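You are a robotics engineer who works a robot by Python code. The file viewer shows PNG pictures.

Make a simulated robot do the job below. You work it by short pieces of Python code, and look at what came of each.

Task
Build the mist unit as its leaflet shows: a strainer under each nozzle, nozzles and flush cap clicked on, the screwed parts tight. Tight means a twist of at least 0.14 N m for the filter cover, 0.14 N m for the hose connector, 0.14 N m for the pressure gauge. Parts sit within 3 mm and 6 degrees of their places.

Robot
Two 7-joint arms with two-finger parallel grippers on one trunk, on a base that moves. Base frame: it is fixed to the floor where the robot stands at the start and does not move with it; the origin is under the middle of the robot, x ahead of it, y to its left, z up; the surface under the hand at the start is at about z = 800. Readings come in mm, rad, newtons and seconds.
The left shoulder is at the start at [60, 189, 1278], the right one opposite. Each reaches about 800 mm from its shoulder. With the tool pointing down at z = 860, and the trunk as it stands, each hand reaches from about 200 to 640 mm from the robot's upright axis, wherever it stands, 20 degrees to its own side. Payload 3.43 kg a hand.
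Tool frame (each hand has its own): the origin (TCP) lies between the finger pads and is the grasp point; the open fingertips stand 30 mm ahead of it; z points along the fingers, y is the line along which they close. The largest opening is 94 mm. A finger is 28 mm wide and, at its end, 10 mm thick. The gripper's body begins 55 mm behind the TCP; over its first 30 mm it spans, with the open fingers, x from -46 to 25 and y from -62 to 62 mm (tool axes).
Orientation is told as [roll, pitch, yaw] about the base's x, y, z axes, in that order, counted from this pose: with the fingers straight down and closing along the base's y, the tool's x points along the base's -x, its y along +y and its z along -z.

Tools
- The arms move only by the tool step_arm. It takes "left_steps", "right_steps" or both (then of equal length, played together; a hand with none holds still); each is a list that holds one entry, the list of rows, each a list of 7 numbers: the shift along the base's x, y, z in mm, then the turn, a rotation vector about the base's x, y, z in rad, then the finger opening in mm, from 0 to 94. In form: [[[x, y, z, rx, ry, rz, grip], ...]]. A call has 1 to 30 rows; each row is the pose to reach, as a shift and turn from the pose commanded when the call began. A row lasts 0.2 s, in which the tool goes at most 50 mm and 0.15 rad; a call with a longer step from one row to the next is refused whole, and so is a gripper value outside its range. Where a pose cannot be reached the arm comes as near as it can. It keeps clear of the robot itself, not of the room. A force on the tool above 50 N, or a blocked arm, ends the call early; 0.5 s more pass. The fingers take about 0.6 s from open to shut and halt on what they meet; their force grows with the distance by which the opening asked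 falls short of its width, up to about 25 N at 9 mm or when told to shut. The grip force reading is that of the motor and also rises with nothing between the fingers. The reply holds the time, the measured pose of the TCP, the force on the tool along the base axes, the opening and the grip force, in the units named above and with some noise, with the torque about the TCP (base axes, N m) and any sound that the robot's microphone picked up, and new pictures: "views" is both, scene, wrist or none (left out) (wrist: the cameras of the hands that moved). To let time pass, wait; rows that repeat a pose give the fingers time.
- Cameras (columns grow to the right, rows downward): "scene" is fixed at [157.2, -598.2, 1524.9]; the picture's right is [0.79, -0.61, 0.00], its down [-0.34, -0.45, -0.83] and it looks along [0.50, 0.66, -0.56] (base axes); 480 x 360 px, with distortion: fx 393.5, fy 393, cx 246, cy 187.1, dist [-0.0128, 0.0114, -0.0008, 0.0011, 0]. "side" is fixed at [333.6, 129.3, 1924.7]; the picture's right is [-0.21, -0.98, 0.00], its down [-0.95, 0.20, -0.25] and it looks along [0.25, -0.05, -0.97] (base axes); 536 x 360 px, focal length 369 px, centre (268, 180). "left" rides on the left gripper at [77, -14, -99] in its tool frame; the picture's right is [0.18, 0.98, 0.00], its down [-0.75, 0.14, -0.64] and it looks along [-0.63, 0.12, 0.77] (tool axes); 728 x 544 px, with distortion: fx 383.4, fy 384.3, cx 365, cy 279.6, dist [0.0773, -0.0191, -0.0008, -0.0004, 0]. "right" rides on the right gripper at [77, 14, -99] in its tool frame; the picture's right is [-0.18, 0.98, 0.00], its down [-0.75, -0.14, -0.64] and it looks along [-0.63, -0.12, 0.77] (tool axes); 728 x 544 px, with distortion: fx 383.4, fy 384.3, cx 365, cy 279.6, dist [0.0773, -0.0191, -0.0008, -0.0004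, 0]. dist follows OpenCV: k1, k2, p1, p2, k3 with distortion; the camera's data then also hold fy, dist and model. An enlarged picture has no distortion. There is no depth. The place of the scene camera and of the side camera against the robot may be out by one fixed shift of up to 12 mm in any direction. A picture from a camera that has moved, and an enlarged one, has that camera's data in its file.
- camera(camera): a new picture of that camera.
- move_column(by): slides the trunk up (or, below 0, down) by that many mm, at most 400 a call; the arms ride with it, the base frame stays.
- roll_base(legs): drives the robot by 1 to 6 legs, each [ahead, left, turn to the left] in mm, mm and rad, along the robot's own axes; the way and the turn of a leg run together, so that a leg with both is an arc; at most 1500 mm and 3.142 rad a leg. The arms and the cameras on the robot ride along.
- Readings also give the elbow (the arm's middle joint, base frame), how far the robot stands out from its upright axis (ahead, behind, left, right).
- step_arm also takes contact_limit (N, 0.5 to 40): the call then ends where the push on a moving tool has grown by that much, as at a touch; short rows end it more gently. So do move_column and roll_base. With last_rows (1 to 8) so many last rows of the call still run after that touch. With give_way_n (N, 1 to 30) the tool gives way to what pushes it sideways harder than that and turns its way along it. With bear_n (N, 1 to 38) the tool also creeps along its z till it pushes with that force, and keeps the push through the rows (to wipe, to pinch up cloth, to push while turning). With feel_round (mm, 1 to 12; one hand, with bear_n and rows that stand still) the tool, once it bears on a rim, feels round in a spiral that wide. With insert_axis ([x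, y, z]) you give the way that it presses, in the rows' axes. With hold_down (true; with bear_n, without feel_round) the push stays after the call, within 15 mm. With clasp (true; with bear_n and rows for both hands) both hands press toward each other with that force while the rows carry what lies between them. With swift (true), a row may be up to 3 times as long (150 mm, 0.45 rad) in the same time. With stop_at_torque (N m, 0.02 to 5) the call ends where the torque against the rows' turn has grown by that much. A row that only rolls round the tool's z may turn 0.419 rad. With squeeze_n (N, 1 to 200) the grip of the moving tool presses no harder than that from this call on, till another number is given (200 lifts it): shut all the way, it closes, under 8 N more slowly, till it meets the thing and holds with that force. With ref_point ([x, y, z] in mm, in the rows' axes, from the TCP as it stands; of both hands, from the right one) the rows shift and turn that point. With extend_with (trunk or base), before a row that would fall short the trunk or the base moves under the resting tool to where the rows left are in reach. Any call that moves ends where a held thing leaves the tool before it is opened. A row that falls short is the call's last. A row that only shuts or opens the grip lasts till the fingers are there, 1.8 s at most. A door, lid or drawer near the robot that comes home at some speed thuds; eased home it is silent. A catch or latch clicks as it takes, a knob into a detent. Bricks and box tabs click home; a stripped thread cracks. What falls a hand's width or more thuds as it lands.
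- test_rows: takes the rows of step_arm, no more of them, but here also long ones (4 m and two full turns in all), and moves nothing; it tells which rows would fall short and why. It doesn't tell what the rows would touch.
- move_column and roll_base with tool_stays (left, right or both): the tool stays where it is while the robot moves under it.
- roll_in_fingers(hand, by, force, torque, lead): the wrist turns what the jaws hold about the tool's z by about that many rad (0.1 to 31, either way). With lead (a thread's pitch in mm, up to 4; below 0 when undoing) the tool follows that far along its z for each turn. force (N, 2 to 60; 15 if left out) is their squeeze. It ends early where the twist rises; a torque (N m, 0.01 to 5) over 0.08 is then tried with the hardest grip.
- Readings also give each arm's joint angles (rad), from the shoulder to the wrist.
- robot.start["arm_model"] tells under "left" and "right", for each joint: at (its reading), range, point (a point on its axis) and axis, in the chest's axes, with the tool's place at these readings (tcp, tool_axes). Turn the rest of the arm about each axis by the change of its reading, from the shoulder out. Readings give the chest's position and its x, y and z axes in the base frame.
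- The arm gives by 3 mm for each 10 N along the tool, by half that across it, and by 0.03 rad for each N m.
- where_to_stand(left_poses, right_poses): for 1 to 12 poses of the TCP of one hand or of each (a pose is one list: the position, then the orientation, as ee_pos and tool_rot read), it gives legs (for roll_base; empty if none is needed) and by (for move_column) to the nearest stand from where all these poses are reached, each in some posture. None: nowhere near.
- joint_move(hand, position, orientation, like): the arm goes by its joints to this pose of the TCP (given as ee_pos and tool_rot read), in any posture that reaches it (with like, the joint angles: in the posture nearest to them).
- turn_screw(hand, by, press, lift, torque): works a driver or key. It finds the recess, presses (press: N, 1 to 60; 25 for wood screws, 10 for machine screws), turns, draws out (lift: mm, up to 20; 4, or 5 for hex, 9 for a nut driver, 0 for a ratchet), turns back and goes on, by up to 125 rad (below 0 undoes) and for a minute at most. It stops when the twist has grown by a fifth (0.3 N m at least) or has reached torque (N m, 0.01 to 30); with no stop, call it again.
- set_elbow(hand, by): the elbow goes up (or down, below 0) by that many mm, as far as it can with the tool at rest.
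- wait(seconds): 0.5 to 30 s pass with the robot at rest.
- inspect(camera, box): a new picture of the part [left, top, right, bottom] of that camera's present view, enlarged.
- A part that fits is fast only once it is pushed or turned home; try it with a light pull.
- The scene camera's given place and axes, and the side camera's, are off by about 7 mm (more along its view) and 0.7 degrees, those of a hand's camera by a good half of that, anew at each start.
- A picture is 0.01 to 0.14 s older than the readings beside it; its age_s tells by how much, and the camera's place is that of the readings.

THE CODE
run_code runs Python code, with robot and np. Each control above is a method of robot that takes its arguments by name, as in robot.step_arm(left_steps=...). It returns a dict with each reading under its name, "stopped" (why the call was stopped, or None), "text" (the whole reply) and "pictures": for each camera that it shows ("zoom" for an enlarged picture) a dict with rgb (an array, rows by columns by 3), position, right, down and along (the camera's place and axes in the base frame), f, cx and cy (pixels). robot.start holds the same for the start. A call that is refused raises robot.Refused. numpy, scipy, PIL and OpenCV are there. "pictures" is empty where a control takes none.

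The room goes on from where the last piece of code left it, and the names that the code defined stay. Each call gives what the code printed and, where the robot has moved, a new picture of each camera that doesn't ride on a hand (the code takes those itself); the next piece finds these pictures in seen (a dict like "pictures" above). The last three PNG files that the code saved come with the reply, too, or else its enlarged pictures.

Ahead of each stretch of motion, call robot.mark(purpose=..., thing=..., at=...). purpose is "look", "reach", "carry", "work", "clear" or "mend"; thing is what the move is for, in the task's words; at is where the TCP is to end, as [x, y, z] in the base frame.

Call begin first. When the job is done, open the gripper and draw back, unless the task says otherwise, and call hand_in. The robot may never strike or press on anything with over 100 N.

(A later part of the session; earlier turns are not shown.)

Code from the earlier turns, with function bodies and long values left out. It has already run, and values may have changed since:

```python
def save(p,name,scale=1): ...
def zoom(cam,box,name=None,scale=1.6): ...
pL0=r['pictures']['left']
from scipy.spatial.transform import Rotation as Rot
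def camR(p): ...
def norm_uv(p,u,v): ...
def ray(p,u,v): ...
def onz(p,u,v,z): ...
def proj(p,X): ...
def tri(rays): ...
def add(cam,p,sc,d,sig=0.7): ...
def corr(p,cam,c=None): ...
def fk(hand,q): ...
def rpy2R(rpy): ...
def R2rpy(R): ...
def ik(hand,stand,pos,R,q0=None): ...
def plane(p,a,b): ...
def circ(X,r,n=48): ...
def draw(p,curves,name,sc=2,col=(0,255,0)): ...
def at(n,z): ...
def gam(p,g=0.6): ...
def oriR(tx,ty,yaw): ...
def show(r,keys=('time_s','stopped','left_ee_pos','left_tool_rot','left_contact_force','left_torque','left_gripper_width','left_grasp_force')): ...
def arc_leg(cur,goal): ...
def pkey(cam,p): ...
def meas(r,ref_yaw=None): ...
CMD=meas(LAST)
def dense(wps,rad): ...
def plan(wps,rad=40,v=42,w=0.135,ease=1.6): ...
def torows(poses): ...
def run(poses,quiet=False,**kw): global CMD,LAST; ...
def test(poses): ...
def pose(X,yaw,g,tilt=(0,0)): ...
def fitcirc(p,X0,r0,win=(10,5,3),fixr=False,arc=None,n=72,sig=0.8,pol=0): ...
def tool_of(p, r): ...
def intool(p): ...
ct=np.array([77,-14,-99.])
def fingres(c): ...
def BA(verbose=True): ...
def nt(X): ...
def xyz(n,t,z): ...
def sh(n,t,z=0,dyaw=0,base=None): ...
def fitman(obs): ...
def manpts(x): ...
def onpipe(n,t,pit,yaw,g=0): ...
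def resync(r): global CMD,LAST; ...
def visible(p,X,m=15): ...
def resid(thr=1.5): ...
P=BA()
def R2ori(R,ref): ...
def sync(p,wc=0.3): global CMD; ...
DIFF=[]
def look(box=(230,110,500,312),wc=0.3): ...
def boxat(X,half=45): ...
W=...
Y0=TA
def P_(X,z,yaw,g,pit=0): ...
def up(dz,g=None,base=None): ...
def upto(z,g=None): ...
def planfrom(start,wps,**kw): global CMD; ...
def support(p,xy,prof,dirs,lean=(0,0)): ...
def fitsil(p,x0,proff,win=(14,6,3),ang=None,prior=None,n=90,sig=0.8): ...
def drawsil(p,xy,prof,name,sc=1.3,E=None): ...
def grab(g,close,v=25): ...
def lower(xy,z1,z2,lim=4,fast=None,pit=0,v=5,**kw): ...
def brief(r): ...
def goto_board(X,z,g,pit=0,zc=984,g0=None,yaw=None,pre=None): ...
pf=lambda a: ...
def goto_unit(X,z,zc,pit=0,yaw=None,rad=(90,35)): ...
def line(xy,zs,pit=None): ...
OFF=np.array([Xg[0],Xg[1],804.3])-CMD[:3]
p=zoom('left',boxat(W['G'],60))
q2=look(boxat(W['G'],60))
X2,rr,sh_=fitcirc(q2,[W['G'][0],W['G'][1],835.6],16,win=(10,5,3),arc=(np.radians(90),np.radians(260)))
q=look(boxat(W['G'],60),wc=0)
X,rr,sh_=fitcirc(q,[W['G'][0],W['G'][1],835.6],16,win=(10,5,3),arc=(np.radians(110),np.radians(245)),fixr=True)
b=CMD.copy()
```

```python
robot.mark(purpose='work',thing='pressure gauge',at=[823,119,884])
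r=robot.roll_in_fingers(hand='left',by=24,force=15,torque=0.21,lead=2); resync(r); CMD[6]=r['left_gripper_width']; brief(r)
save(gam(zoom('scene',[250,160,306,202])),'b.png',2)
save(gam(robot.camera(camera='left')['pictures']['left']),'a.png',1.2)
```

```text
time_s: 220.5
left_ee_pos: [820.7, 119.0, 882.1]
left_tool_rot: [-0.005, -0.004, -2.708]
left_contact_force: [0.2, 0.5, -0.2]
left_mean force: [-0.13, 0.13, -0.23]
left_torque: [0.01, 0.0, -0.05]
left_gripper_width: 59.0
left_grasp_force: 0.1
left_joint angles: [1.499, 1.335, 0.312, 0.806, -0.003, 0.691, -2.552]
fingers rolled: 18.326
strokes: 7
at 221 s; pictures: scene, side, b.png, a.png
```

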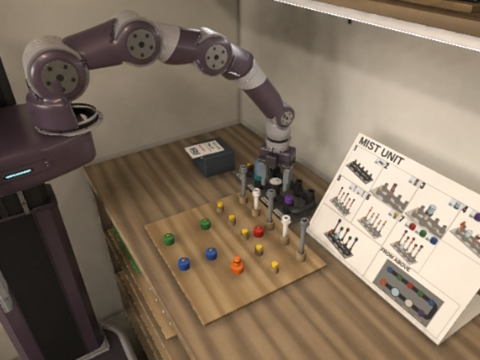

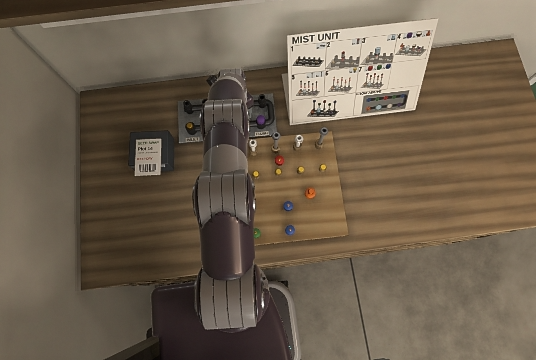

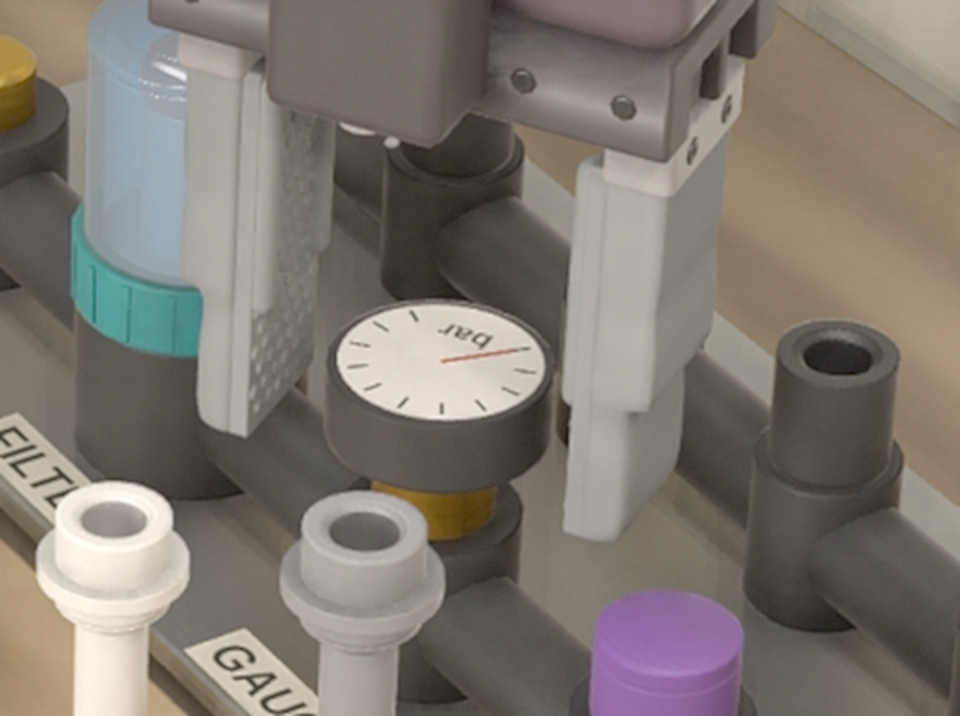

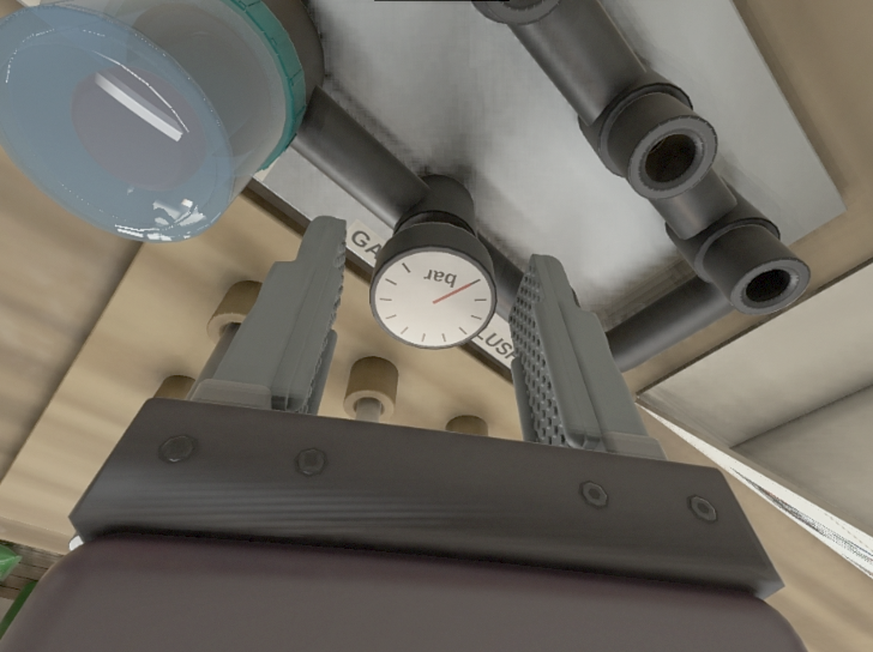

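```python
robot.mark(purpose='work',thing='pressure gauge',at=[823,119,882])
r=robot.roll_in_fingers(hand='left',by=3,force=15,torque=0.21,lead=2); resync(r); CMD[6]=r['left_gripper_width']; brief(r)
save(gam(zoom('scene',[250,160,306,202])),'b.png',2)
```

```text
time_s: 240.3
left_ee_pos: [822.9, 120.1, 882.6]
left_tool_rot: [0.0, 0.007, 0.035]
left_contact_force: [-0.2, -0.3, 0.8]
left_mean force: [-0.14, 0.14, 0.31]
left_torque: [0.01, -0.01, -0.05]
left_gripper_width: 59.8
left_grasp_force: 0.1
left_joint angles: [1.503, 1.342, 0.307, 0.803, 0.002, 0.695, 0.188]
fingers rolled: 0.192
strokes: 2
stopped: the twist at the wrist rose to the torque asked for
at 240 s; pictures: scene, side, b.png
```

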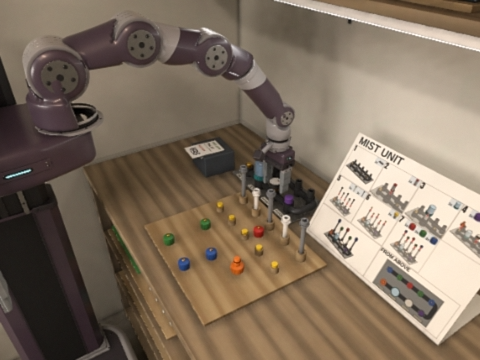

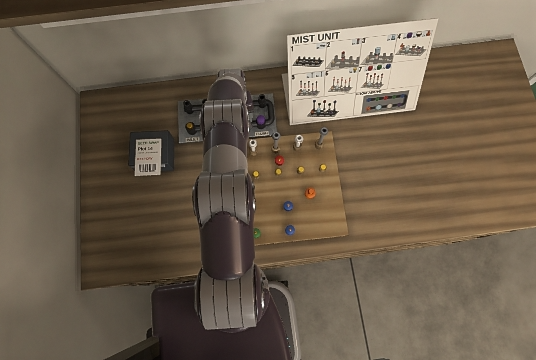

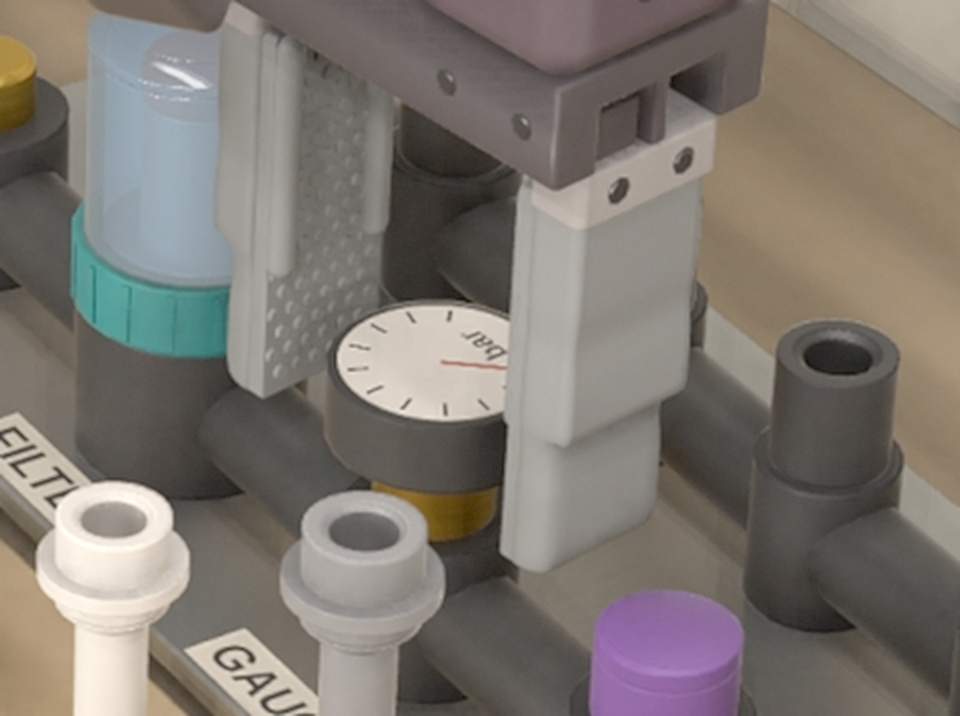

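```python
def plan(wps,rad=40,v=42,w=0.135,ease=1.6,out=None):
    out=ease if out is None else out
    D=dense([CMD]+list(wps),rad); d=np.diff(D,axis=0)
    c=np.maximum.reduce([np.linalg.norm(d[:,:3],axis=1)/v,np.linalg.norm(d[:,3:6],axis=1)/w,abs(d[:,6])/30,np.full(len(d),1e-9)])
    S=np.concatenate([[0],np.cumsum(c)]); L=S[-1]; n=1
    while True:
        k=np.arange(n)+0.5; sp=np.minimum(1,np.minimum(k/(ease+1e-4),((n-k)/(out+1e-4))**(1.5 if out>2.5 else 1)))
        if sp.sum()>=L or (L<0.25): break
        n+=1
    ss=np.cumsum(sp)/sp.sum()*L
    return np.stack([np.interp(ss,S,D[:,j]) for j in range(7)],1)
def goto_board(X,z,g,pit=0,zc=984,yaw=None,pre=None,z_over=None):
    yaw=Y0 if yaw is None else yaw
    st=CMD.copy() if pre is None else pre[-1]
    a_=st.copy(); a_[2]=max(zc,st[2]+5)
    s0=nt(st[:3]); s1=nt(X); f=np.clip((s0[0]-650)/(s0[0]-s1[0]),0.2,0.8)
    mid=P_(st[:3]*(1-f)+np.array(X)*f,zc if z_over is None else z_over,st[5]*(1-f)+yaw*f,g,pit*f+np.linalg.norm(st[3:5])*(1-f))
    ps=planfrom(st,[a_,mid,P_(X,min(z+40,zc),yaw,g,pit),P_(X,z,yaw,g,pit)],rad=[30,50,22],out=3.6)
    return ps if pre is None else np.vstack([pre,ps])
def goto_unit(X,z,zc,pit=0,yaw=None,rad=(90,25)):
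    yaw=Y0 if yaw is None else yaw
    a_=upto(zc); b_=P_(X,max(zc,z+2),yaw,CMD[6],pit)
    ra=min(rad[0],max(20,(690-nt(CMD[:3])[0])*1.0))
    return plan([a_,b_,P_(X,z,yaw,CMD[6],pit)],rad=[ra,rad[1]],out=3.6)
robot.mark(purpose='reach',thing='hose connector',at=[*P['hose'][:2].round(),838])
ps=goto_board(P['hose'],882,44); print([nt(p[:3]).round().tolist()+[round(p[6])] for p in ps])
r=run(ps)
c=P['hose']; q=look(boxat(c-[0,0,22],62))
pf=lambda a:[(a[0],804.3),(a[0],a[1])]
x,sh_,E=fitsil(q,[c[0],c[1],15.5,820],pf,win=(16,8,3),ang=[(150,390)],prior=[1,0.3]); print(x,sh_,c,CMD)
drawsil(q,x,pf(x[2:])+[(7.5,820),(7,c[2])],'a.png')
```

```text
[[810.0, 189.0, 895.0, 60], [810.0, 189.0, 934.0, 60], [806.0, 185.0, 974.0, 59], [775.0, 162.0, 984.0, 56], [742.0, 137.0, 984.0, 53], [710.0, 113.0, 984.0, 50], [677.0, 88.0, 983.0, 47], [645.0, 63.0, 976.0, 45], [614.0, 41.0, 960.0, 44], [585.0, 19.0, 941.0, 44], [560.0, -0.0, 918.0, 44], [557.0, -3.0, 895.0, 44], [557.0, -3.0, 884.0, 44], [557.0, -3.0, 882.0, 44]]
t=243.7 n=14 stop=None pos=[551.7 -50.2 882.8] ori=[-0.004, 0.0, -0.08] err=[-2.88 -0.66  0.8 ] F=[-0.7, -0.2, 0.7] T=[0.0, 0.03, 0.02] w=43.9 g=0.2 ["left joints allow a turn about the tool's z of: [6.283, -2.269]"]
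[555.85 -50.22  16.07 819.97] 0.8666666666666667 [554.58 -49.54 842.89] [553.24 -49.9  882.33  -0.     0.    -0.08  44.  ]
at 244 s; pictures: scene, side, a.png
```

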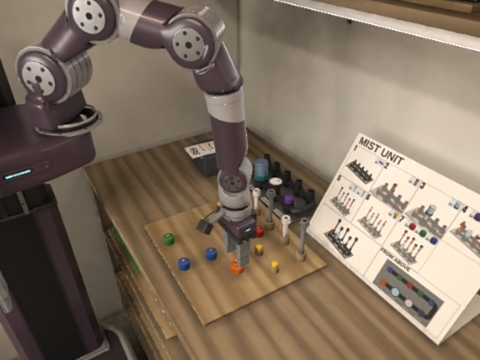

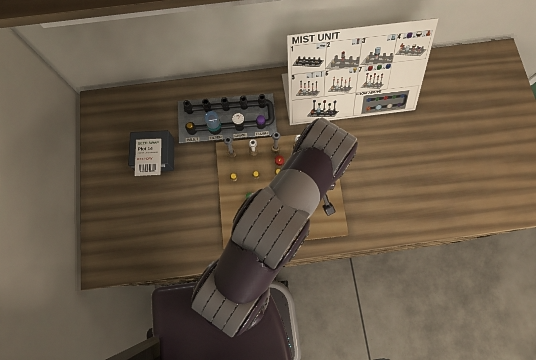

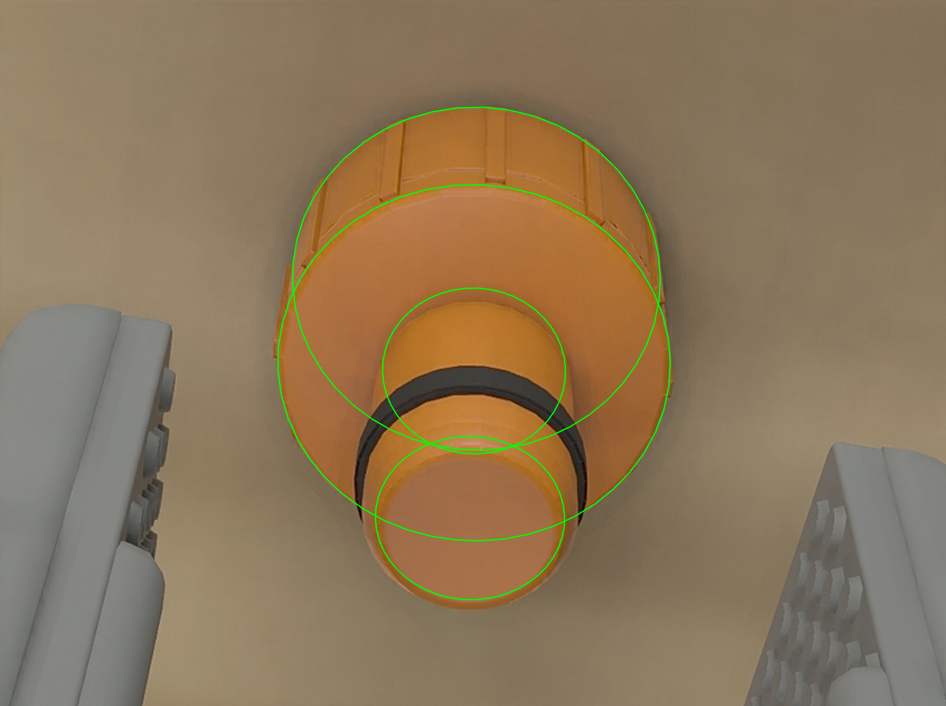

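```python
r=grab(P_(x[:2]+[-0.5,0],838.5,Y0,44),0)
qg=look(boxat([[x[0],x[1],820]],65),wc=0.2); HOLD=CMD.copy()
xg,sh_,E=fitsil(qg,x,pf,win=(12,5,3),ang=[(225,325)],prior=[0.02,0.1]); print(xg,sh_,CMD)
OFF=np.array([xg[0],xg[1],804.3])-CMD[:3]; print('bottom rel TCP',OFF)
drawsil(qg,xg,pf(xg[2:])+[(7,843)],'a.png',1.0)
if 29<r['left_gripper_width']<34:
    robot.mark(purpose='carry',thing='hose connector',at=[*W['I'][:2].round(),876])
    YI=1.2
    ps=goto_unit(W['I'],900,982,yaw=YI); print([nt(p[:3]).round().tolist()+[round(p[5],2)] for p in ps])
    r=run(ps)
    OFFw=Rot.from_euler('z',YI-HOLD[5]).apply(OFF)
    q=look(boxat(W['I'],60))
    X,rr,sh_=fitcirc(q,[W['I'][0],W['I'][1],835.6],17,win=(14,6,3),arc=(YI+np.radians(100),YI+np.radians(260))); print(X,rr,sh_,W['I'],CMD,'port-part',X[:2]-CMD[:2]-OFFw[:2])
    draw(gam(q),[circ(X,rr),circ([X[0],X[1],835.6],10),circ([X[0],X[1],846],10),circ(CMD[:3]+OFFw,16)],'b.png',sc=1.3)
```

```text
t=245.6 n=6 stop=None pos=[553.5 -49.5 839.4] ori=[0.006, -0.005, -0.089] err=[-1.85  0.72  0.9 ] F=[-0.1, 0.6, 0.5] T=[-0.01, -0.01, 0.0] w=31.0 g=25.3 ['left_mean force: [0.24, -0.02, 0.49]', "left joints allow a turn about the tool's z of: [6.283, -2.269]"]
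[556.47 -49.79  16.07 819.97] 1.0 [554.5  -49.9  839.74   0.    -0.    -0.09   0.  ]
bottom rel TCP [  1.97   0.11 -35.44]
[[557.0, -3.0, 852.0, np.float64(-0.09)], [557.0, -3.0, 891.0, np.float64(-0.09)], [560.0, 1.0, 931.0, np.float64(-0.07)], [573.0, 19.0, 964.0, np.float64(-0.01)], [596.0, 48.0, 980.0, np.float64(0.1)], [620.0, 81.0, 982.0, np.float64(0.22)], [644.0, 113.0, 982.0, np.float64(0.35)], [669.0, 145.0, 982.0, np.float64(0.47)], [693.0, 178.0, 982.0, np.float64(0.59)], [718.0, 210.0, 982.0, np.float64(0.71)], [742.0, 243.0, 982.0, np.float64(0.83)], [766.0, 275.0, 982.0, np.float64(0.95)], [791.0, 308.0, 982.0, np.float64(1.07)], [814.0, 338.0, 974.0, np.float64(1.18)], [817.0, 342.0, 937.0, np.float64(1.2)], [817.0, 342.0, 913.0, np.float64(1.2)], [817.0, 342.0, 902.0, np.float64(1.2)], [817.0, 342.0, 900.0, np.float64(1.2)]]
t=249.8 n=18 stop=None pos=[840.9 272.6 898.4] ori=[0.0, 0.003, 1.2] err=[-1.84 -0.31 -1.6 ] F=[0.9, -0.3, -0.6] T=[-0.02, -0.02, 0.02] w=31.0 g=25.0 ["left joints allow a turn about the tool's z of: [4.014, -1.92]"]
[842.51 272.77 835.6 ] 16.60492806571317 0.5972222222222222 [842.74 272.91 846.68] [841.64 272.92 898.59   0.     0.     1.2    0.  ] port-part [ 0.43 -2.07]
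at 250 s; pictures: scene, side, a.png, b.png
```

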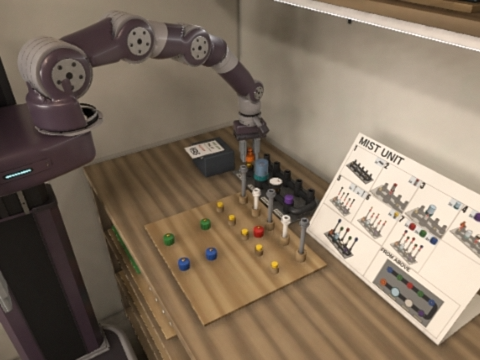

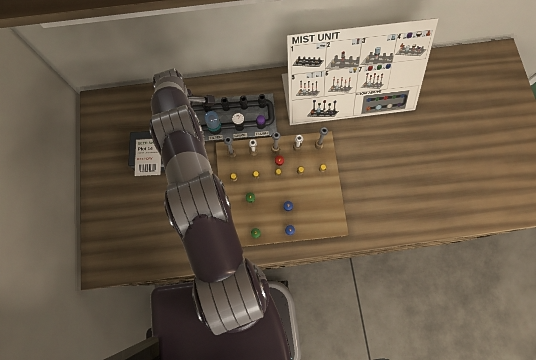

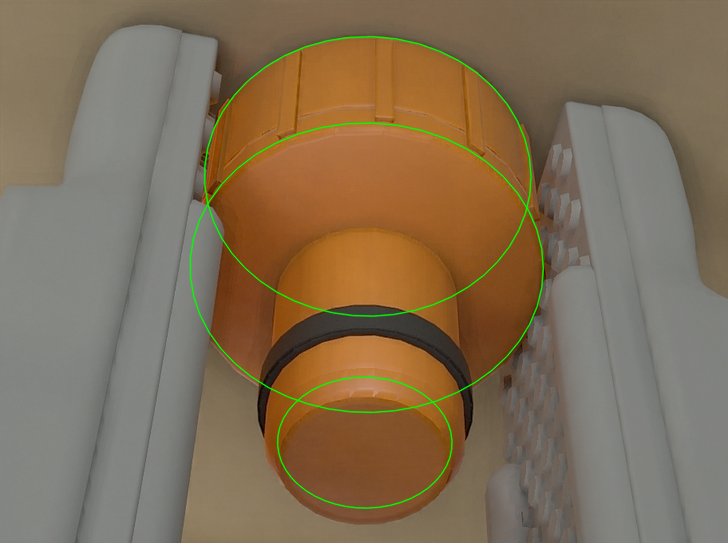

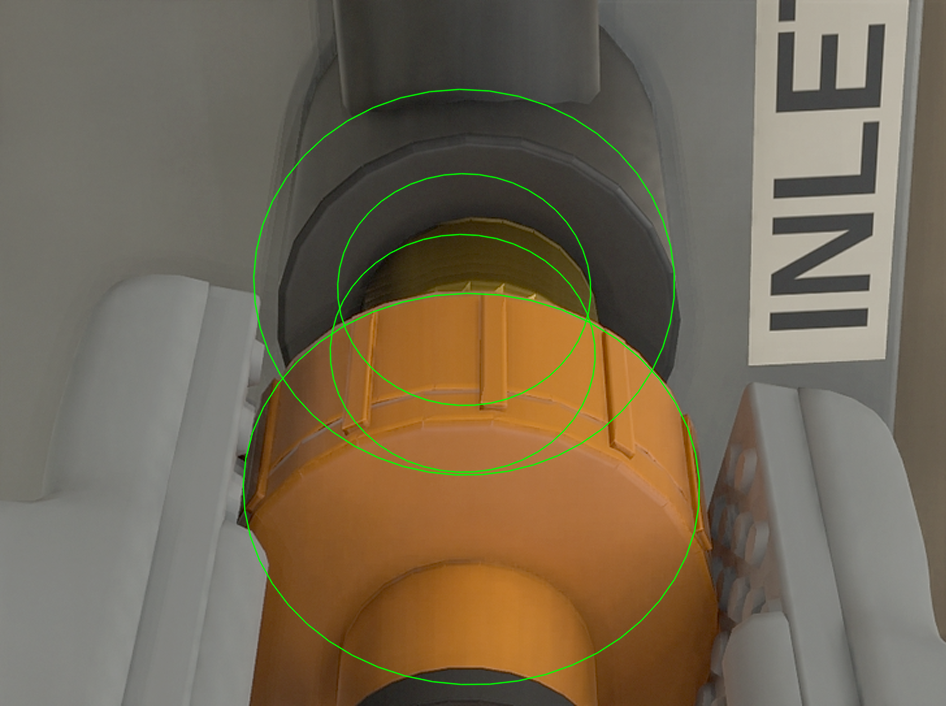

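```python
X0=onz(q,480/1.3,322/1.3,835.6)
X,rr,sh_=fitcirc(q,X0,16,win=(5,3,2),arc=(YI+np.radians(95),YI+np.radians(265))); print(X,rr,sh_,'port-part',X[:2]-CMD[:2]-OFFw[:2],CMD)
draw(gam(q),[circ(X,rr),circ([X[0],X[1],835.6],10),circ([X[0],X[1],846],10),circ(CMD[:3]+OFFw,16)],'a.png',sc=1.3)
psd=corr(zoom('side',[174,86,280,157]),'side')
for k in ('K3','K4','K5'): print(k,fitcirc(psd,W[k],11,win=(4,2))[0],W[k])
draw(gam(psd),[circ(W[k],11) for k in ('K1','K2','K3','K4','K5')],'b.png')
pc=corr(zoom('scene',[228,135,288,180]),'scene'); draw(gam(pc),[circ(W['I'],10),circ(CMD[:3]+OFFw,16),circ(W['K2'],11)],'c.png')
```

```text
[842.01 275.92 835.6 ] 16.081303253276804 0.9583333333333334 port-part [-0.07  1.08] [841.64 272.92 898.59   0.     0.     1.2    0.  ]
K3 [898.71 150.02 856.49] [898.91 149.71 856.49]
K4 [891.07  90.55 856.45] [891.34  90.26 856.45]
K5 [883.39  31.08 856.45] [883.7   30.81 856.45]
at 250 s; pictures: a.png, b.png, c.png
```

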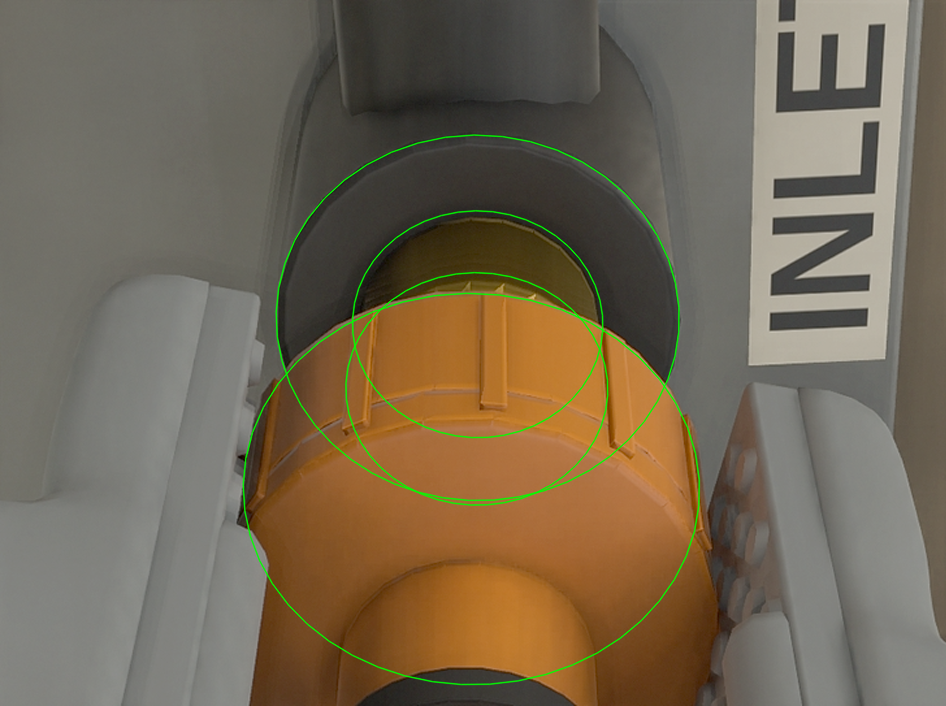

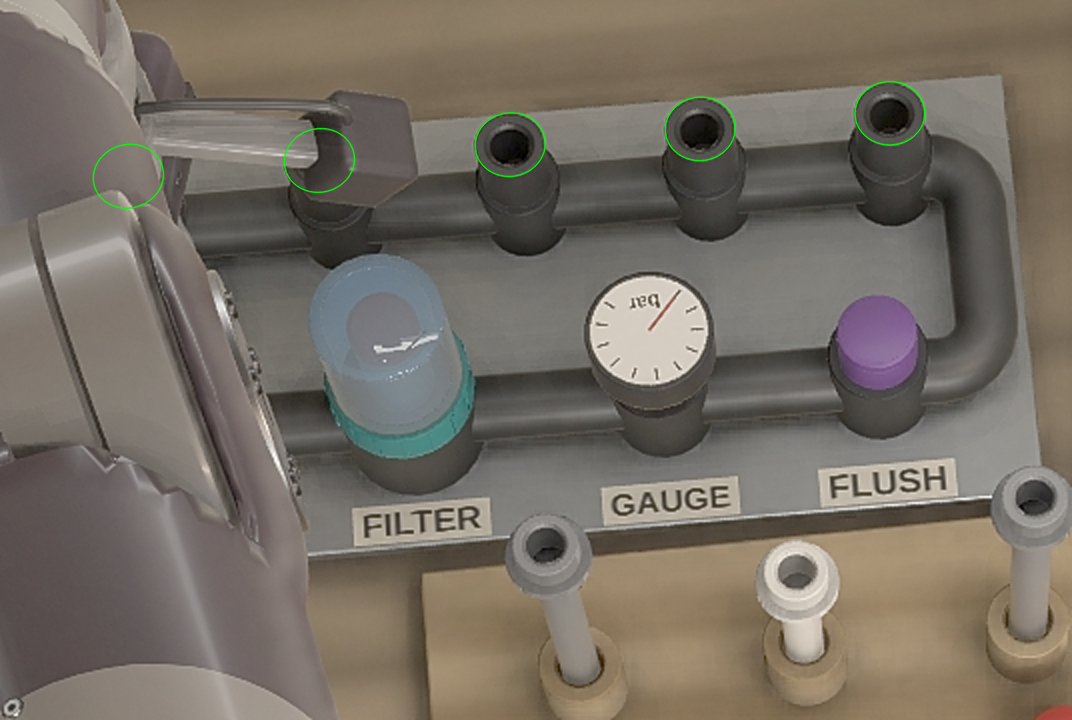

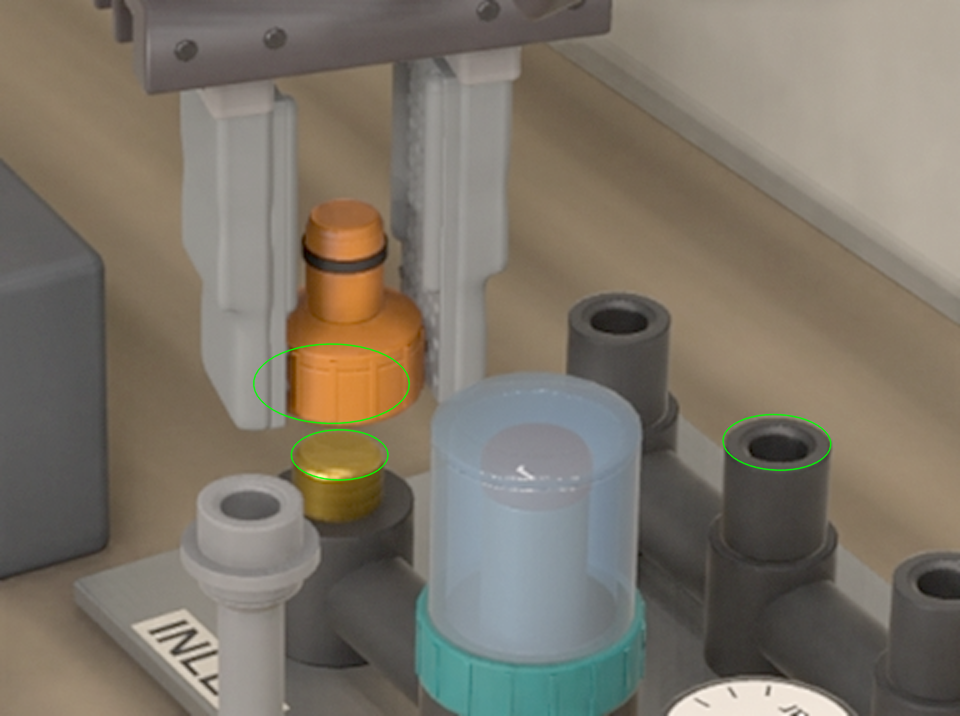

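```python
qt=corr(intool(pL0),'left'); v=onz(qt,433.5/1.2-.5,302.5/1.2-.5,15.5); print('gauge in tool at yaw -2.7',v,np.array([820.7,119.0,882.1])+rpy2R([-0.005,-0.004,-2.708])@v)
b=CMD.copy()
robot.mark(purpose='carry',thing='hose connector',at=[*W['I'][:2].round(),876])
r=run(line([b[0]-0.2,b[1]+1.25],[895,890,886,883,881,879,877,875,873,871,869]),contact_limit=5)
save(gam(zoom('scene',[228,135,288,180])),'b.png',2)
print('gap to boss',CMD[2]+OFF[2]-835.6)
q=look(boxat(W['I'],65)); save(gam(q),'a.png',1.0)
```

```text
gauge in tool at yaw -2.7 [-0.7  -0.32 15.5 ] [819.84 119.04 866.6 ]
t=251.8 n=11 stop=stopped in row 8 (left hand): the force on the tool changed by as much as was asked; the commanded pose now lies on the row's line, as far along as the tool got pos=[843.3 274.2 879.5] ori=[-0.001, 0.005, 1.2] err=[ 1.86  0.03 10.5 ] F=[-1.2, -0.3, 0.5] T=[-0.02, 0.06, -0.01] w=31.0 g=24.7 ["left joints allow a turn about the tool's z of: [4.014, -1.92]", "stopped in row 8 (left hand): the force on the tool changed by as much as was asked; the commanded pose now lies on the row's line, as far along as the tool got"]
gap to boss 8.462171207193819
at 252 s; pictures: scene, side, b.png, a.png
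```

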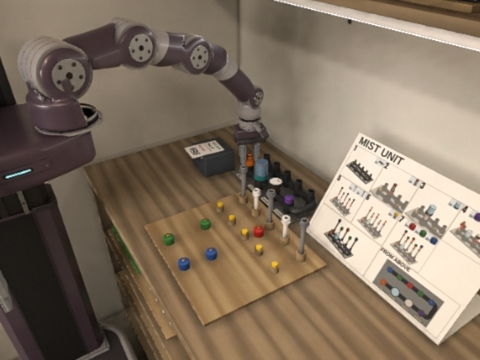

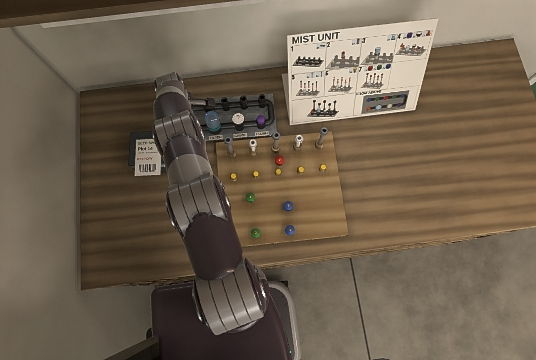

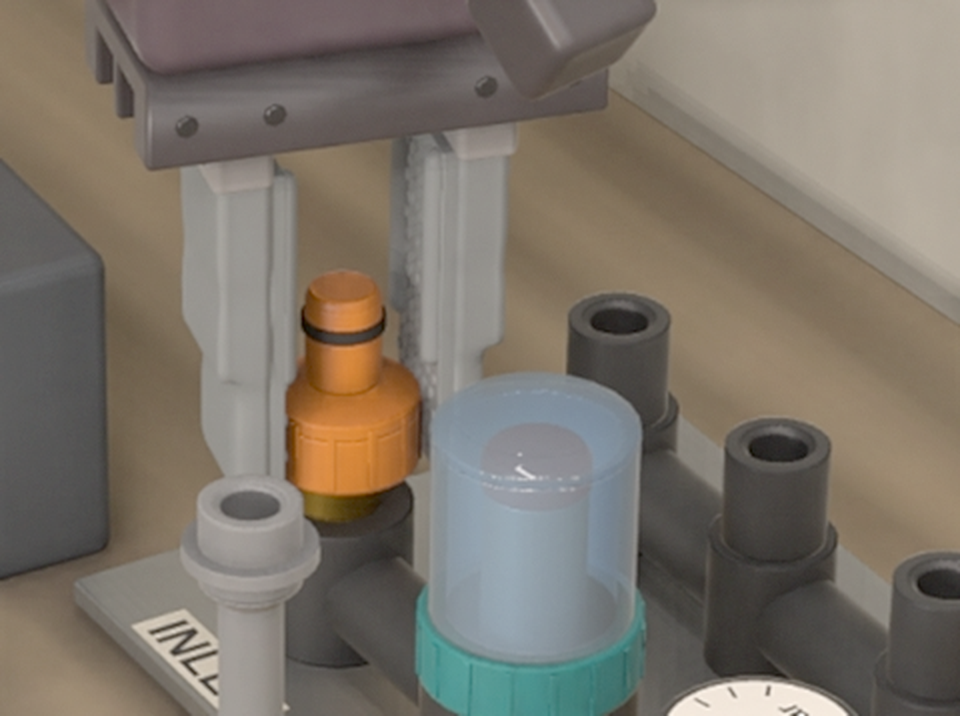

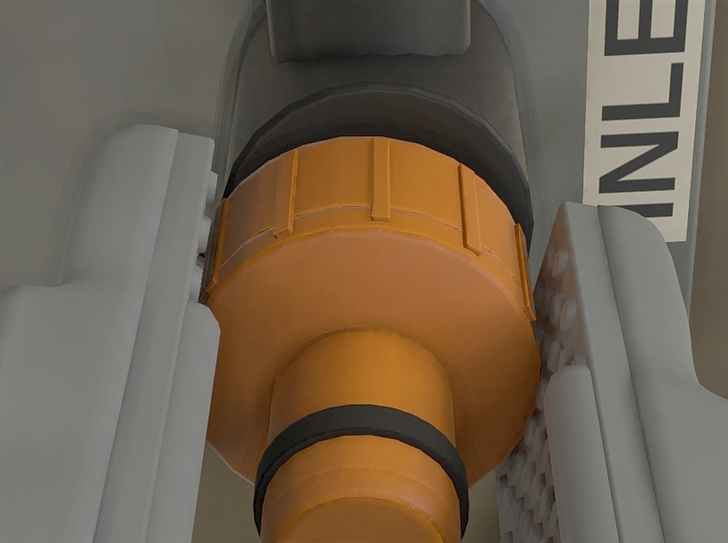

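```python
robot.mark(purpose='work',thing='hose connector',at=[843,274,871])
b=CMD.copy(); ps=[b+[0,0,0,0,0,-a_,0] for a_ in (0.0,0.05,0.17,0.32,0.47,0.62,0.77,0.9,0.98,1.0)]
r=run(ps,bear_n=4)
print('gap',r['left_ee_pos'][2]+OFF[2]-835.6)
r=robot.roll_in_fingers(hand='left',by=21,force=15,torque=0.21,lead=2); resync(r); CMD[6]=r['left_gripper_width']; brief(r)
save(gam(zoom('scene',[228,135,288,180])),'b.png',2)
```

```text
t=254.3 n=10 stop=None pos=[841.9 274.3 875.2] ori=[-0.004, 0.002, 0.199] err=[-1.32 -0.36 -4.45] F=[-3.6, 0.4, 1.7] T=[0.01, -0.02, 0.02] w=31.0 g=24.9 ["left joints allow a turn about the tool's z of: [2.967, -2.967]"]
gap 4.162171207193865
time_s: 335.2
left_ee_pos: [841.5, 272.8, 869.7]
left_tool_rot: [0.003, 0.007, 2.113]
left_contact_force: [-0.1, -0.1, 0.3]
left_mean force: [0.33, 0.19, 0.07]
left_torque: [0.06, -0.02, 0.05]
left_gripper_width: 48.5
left_grasp_force: 0.1
left_joint angles: [1.801, 1.494, 0.19, 0.684, 0.01, 0.771, 1.96]
fingers rolled: 18.797
strokes: 10
stopped: the twist at the wrist rose to the torque asked for
at 335 s; pictures: scene, side, b.png
```

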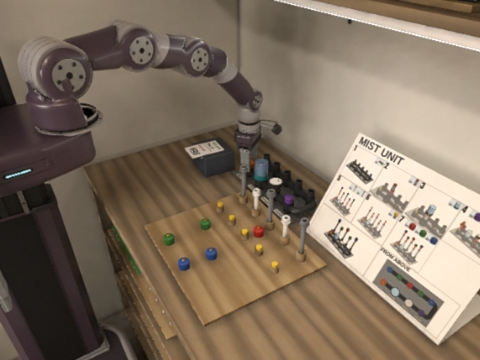

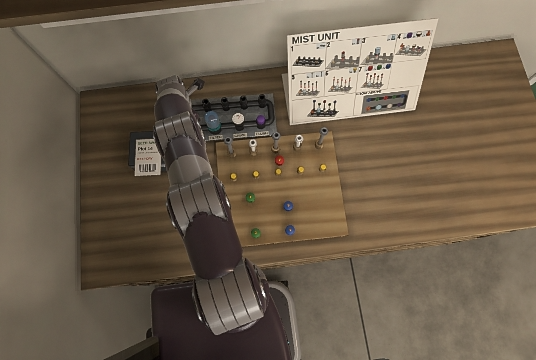

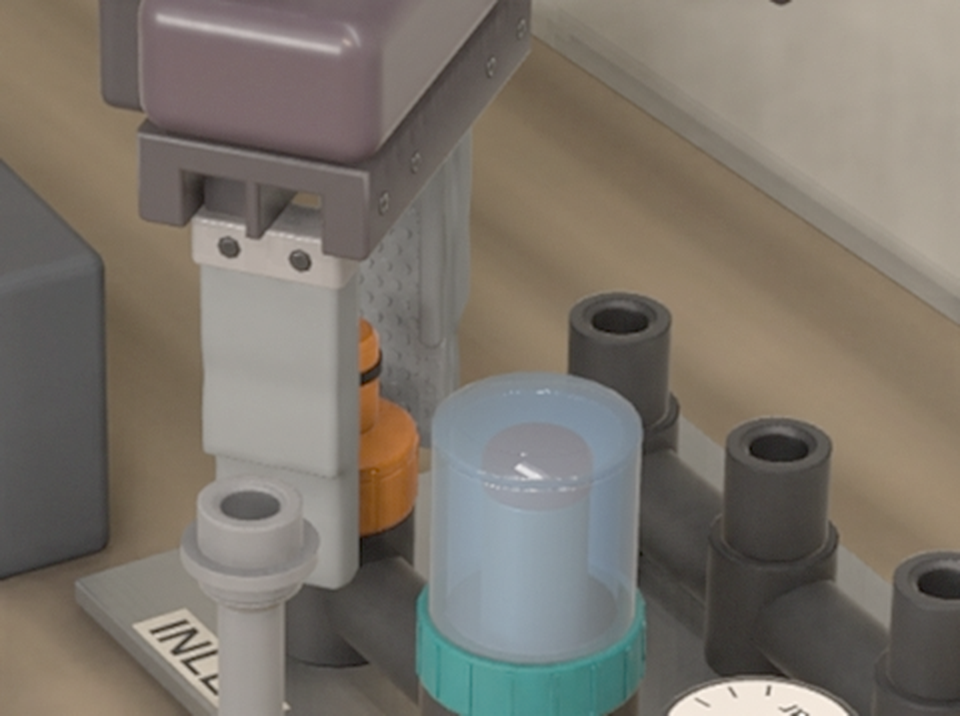

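```python
def prof_draw(p,X,prof,name,sc=2): draw(gam(p),[circ([X[0],X[1],z],r) for r,z in prof],name,sc)
pc=corr(zoom('scene',[275,208,335,268]),'scene'); zt=P['r5'][2]; print(P['r5'],P['r4'],P['s5'],P['red'])
cur=[circ([*P['r5'][:2],z],r) for r,z in [(9.2,zt),(9.2,zt-9),(12,zt-9),(12,zt-12),(6,826),(12.5,826),(12.5,804.2)]]
draw(gam(pc),cur,'a.png')
pc=corr(zoom('scene',[222,212,270,248]),'scene'); zs=P['s3'][2]
cur=[circ([*P['s3'][:2],z],r) for r,z in [(7.5,zs),(7.5,zs-8),(10.5,zs-8),(10.5,804.2)]]+[circ([*P['red'][:2],z],r) for r,z in [(13.5,804.2),(13.5,822),(3.5,P['red'][2])]]
draw(gam(pc),cur,'b.png')
PIT=0.17
def tipP(X,z,g,pit=None,yaw=None):
    """pose with the fingertips' middle at X,z"""
    pit=PIT if pit is None else pit; yaw=Y0 if yaw is None else yaw
    p=P_(X,z,yaw,g,pit); p[:3]-=30*oriR(*p[3:6])[:,2]; return p
for k in ('K1','K5'):
    for z in (915,1020): print(k,z,robot.test_rows(left_steps=[torows([tipP(W[k],z,30)])])['text'])
```

```text
[ 704.13 -116.63  929.06] [711.57 -47.   889.31] [ 624.27 -107.79  828.34] [677.18  19.32 830.25]
K1 915 every row is in reach
K1 1020 every row is in reach
K5 915 every row is in reach
K5 1020 every row is in reach
at 335 s; pictures: scene, side, a.png, b.png
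```

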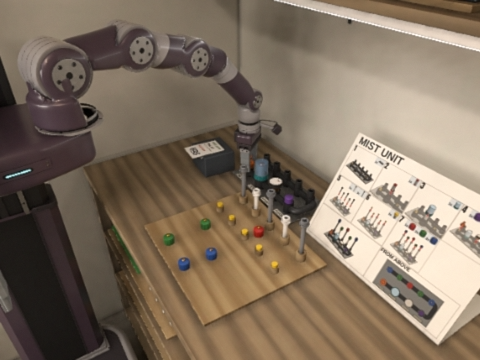

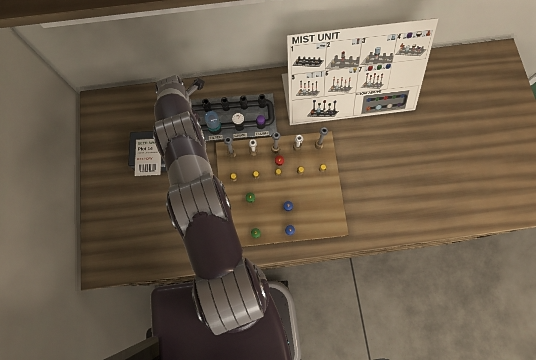

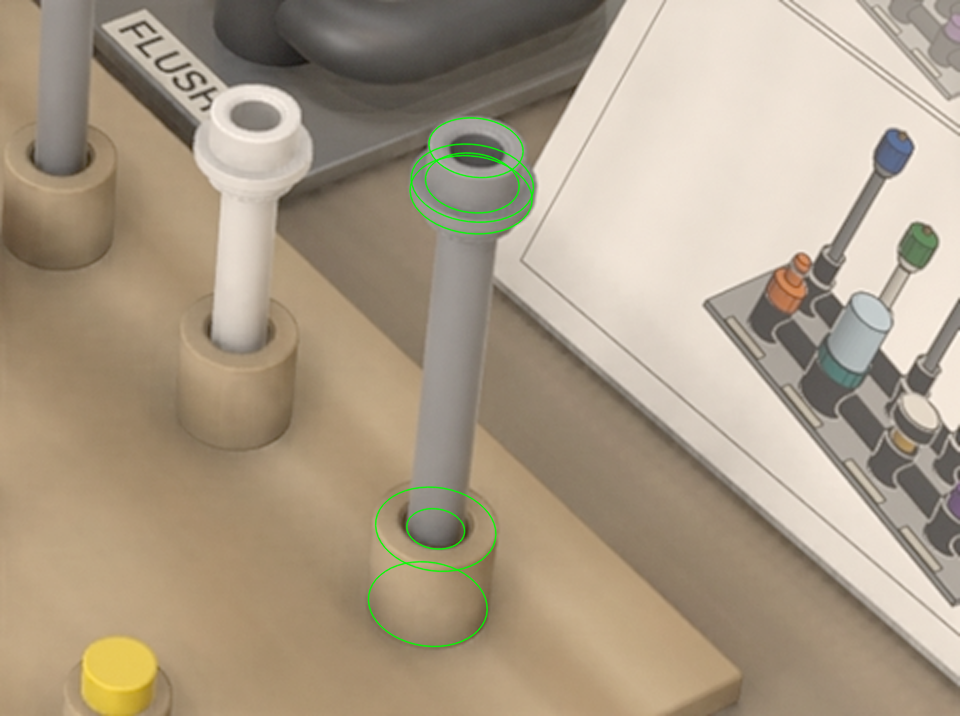

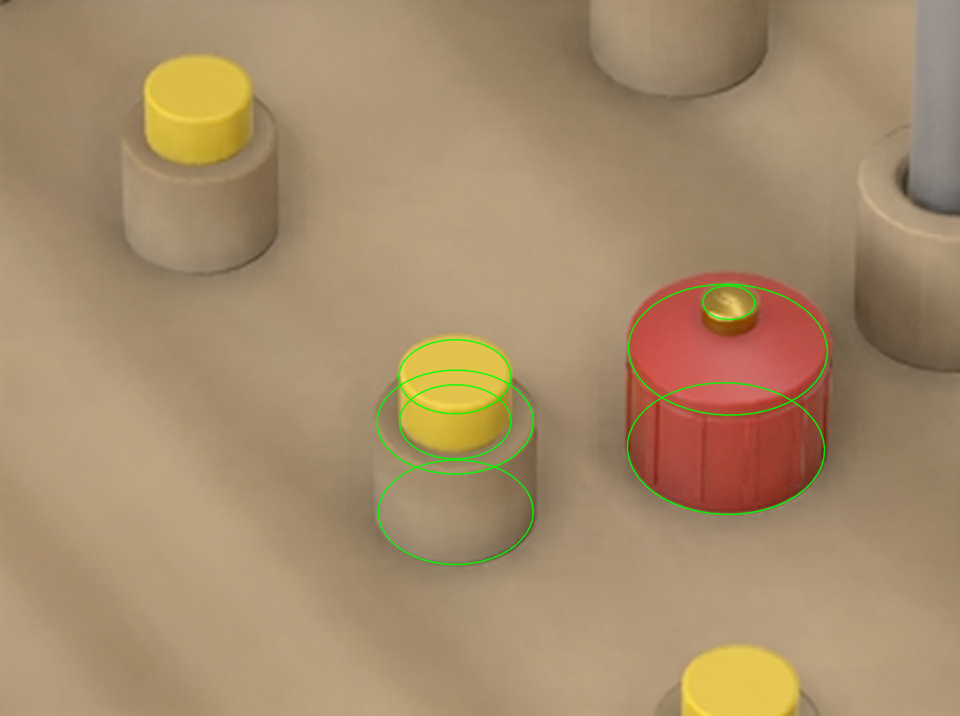

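```python
BIAS=np.array([0.9,-0.3,0])
robot.mark(purpose='reach',thing='riser',at=tipP(P['r1'],922,32)[:3].round().tolist())
a_=upto(985); a_[5]-=0.7; a_[6]=44
so=tipP(P['r1']+BIAS,944,32); b_=tipP(P['r1']+BIAS,962,32,yaw=Y0+0.05)
ps=plan([a_,b_,so],rad=[30,12],w=0.145,out=3.0); print([nt(p[:3]).round().tolist()+[float(round(p[5],2))] for p in ps])
r=run(ps)
def see_riser(k):
    c=P[k]; q=look(boxat(c-[0,0,5],50))
    pf=lambda a:[(9.2,c[2]-0.5),(12,c[2]-9),(12,c[2]-11.5)]
    X,rr,sh_=fitcirc(q,c+BIAS,5.6,win=(26,10,4),fixr=False,pol=1)
    print('bore',X,rr,sh_,'rel',X[:2]-c[:2])
    draw(gam(q),[circ(X,rr)]+[circ([X[0],X[1],z],r_) for r_,z in pf(0)],'a.png',sc=1.2)
    return X,q
X,q=see_riser('r1'); print(CMD)
pc=corr(zoom('scene',[222,135,282,180]),'scene')
def fingerlines(p=None,w=None):
    p=CMD if p is None else p; w=p[6] if w is None else w; R=oriR(*p[3:6])
    return [p[:3]+np.array([[13.5,s_*w/2,10],[13.5,s_*w/2,30],[-13.5,s_*w/2,30],[-13.5,s_*w/2,10]])@R.T for s_ in (1,-1)]
draw(gam(pc),fingerlines()+[circ(P['r1'],9.2)],'b.png')
```

```text
[[816.0, 342.0, 877.0, 2.07], [816.0, 342.0, 899.0, 1.93], [816.0, 342.0, 923.0, 1.79], [816.0, 342.0, 946.0, 1.65], [815.0, 341.0, 967.0, 1.5], [810.0, 335.0, 980.0, 1.36], [802.0, 326.0, 985.0, 1.22], [792.0, 314.0, 987.0, 1.08], [783.0, 302.0, 987.0, 0.93], [773.0, 290.0, 988.0, 0.79], [763.0, 279.0, 988.0, 0.65], [753.0, 267.0, 989.0, 0.51], [743.0, 255.0, 990.0, 0.36], [733.0, 243.0, 990.0, 0.22], [723.0, 231.0, 991.0, 0.08], [717.0, 223.0, 987.0, -0.03], [715.0, 222.0, 976.0, -0.08], [715.0, 222.0, 974.0, -0.08]]
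t=339.3 n=18 stop=None pos=[730.7 161.2 975.7] ori=[-0.014, -0.163, -0.074] err=[-0.8  -0.14  2.13] F=[-0.3, 0.9, 0.1] T=[-0.01, 0.02, 0.01] w=32.4 g=0.0 ["left joints allow a turn about the tool's z of: [2.967, -2.967]"]
bore [736.36 161.78 929.08] 5.478398390386664 1.0 rel [0.7  0.57]
[730.94 161.02 975.12  -0.01  -0.17  -0.08  32.  ]
at 339 s; pictures: scene, side, a.png, b.png
```

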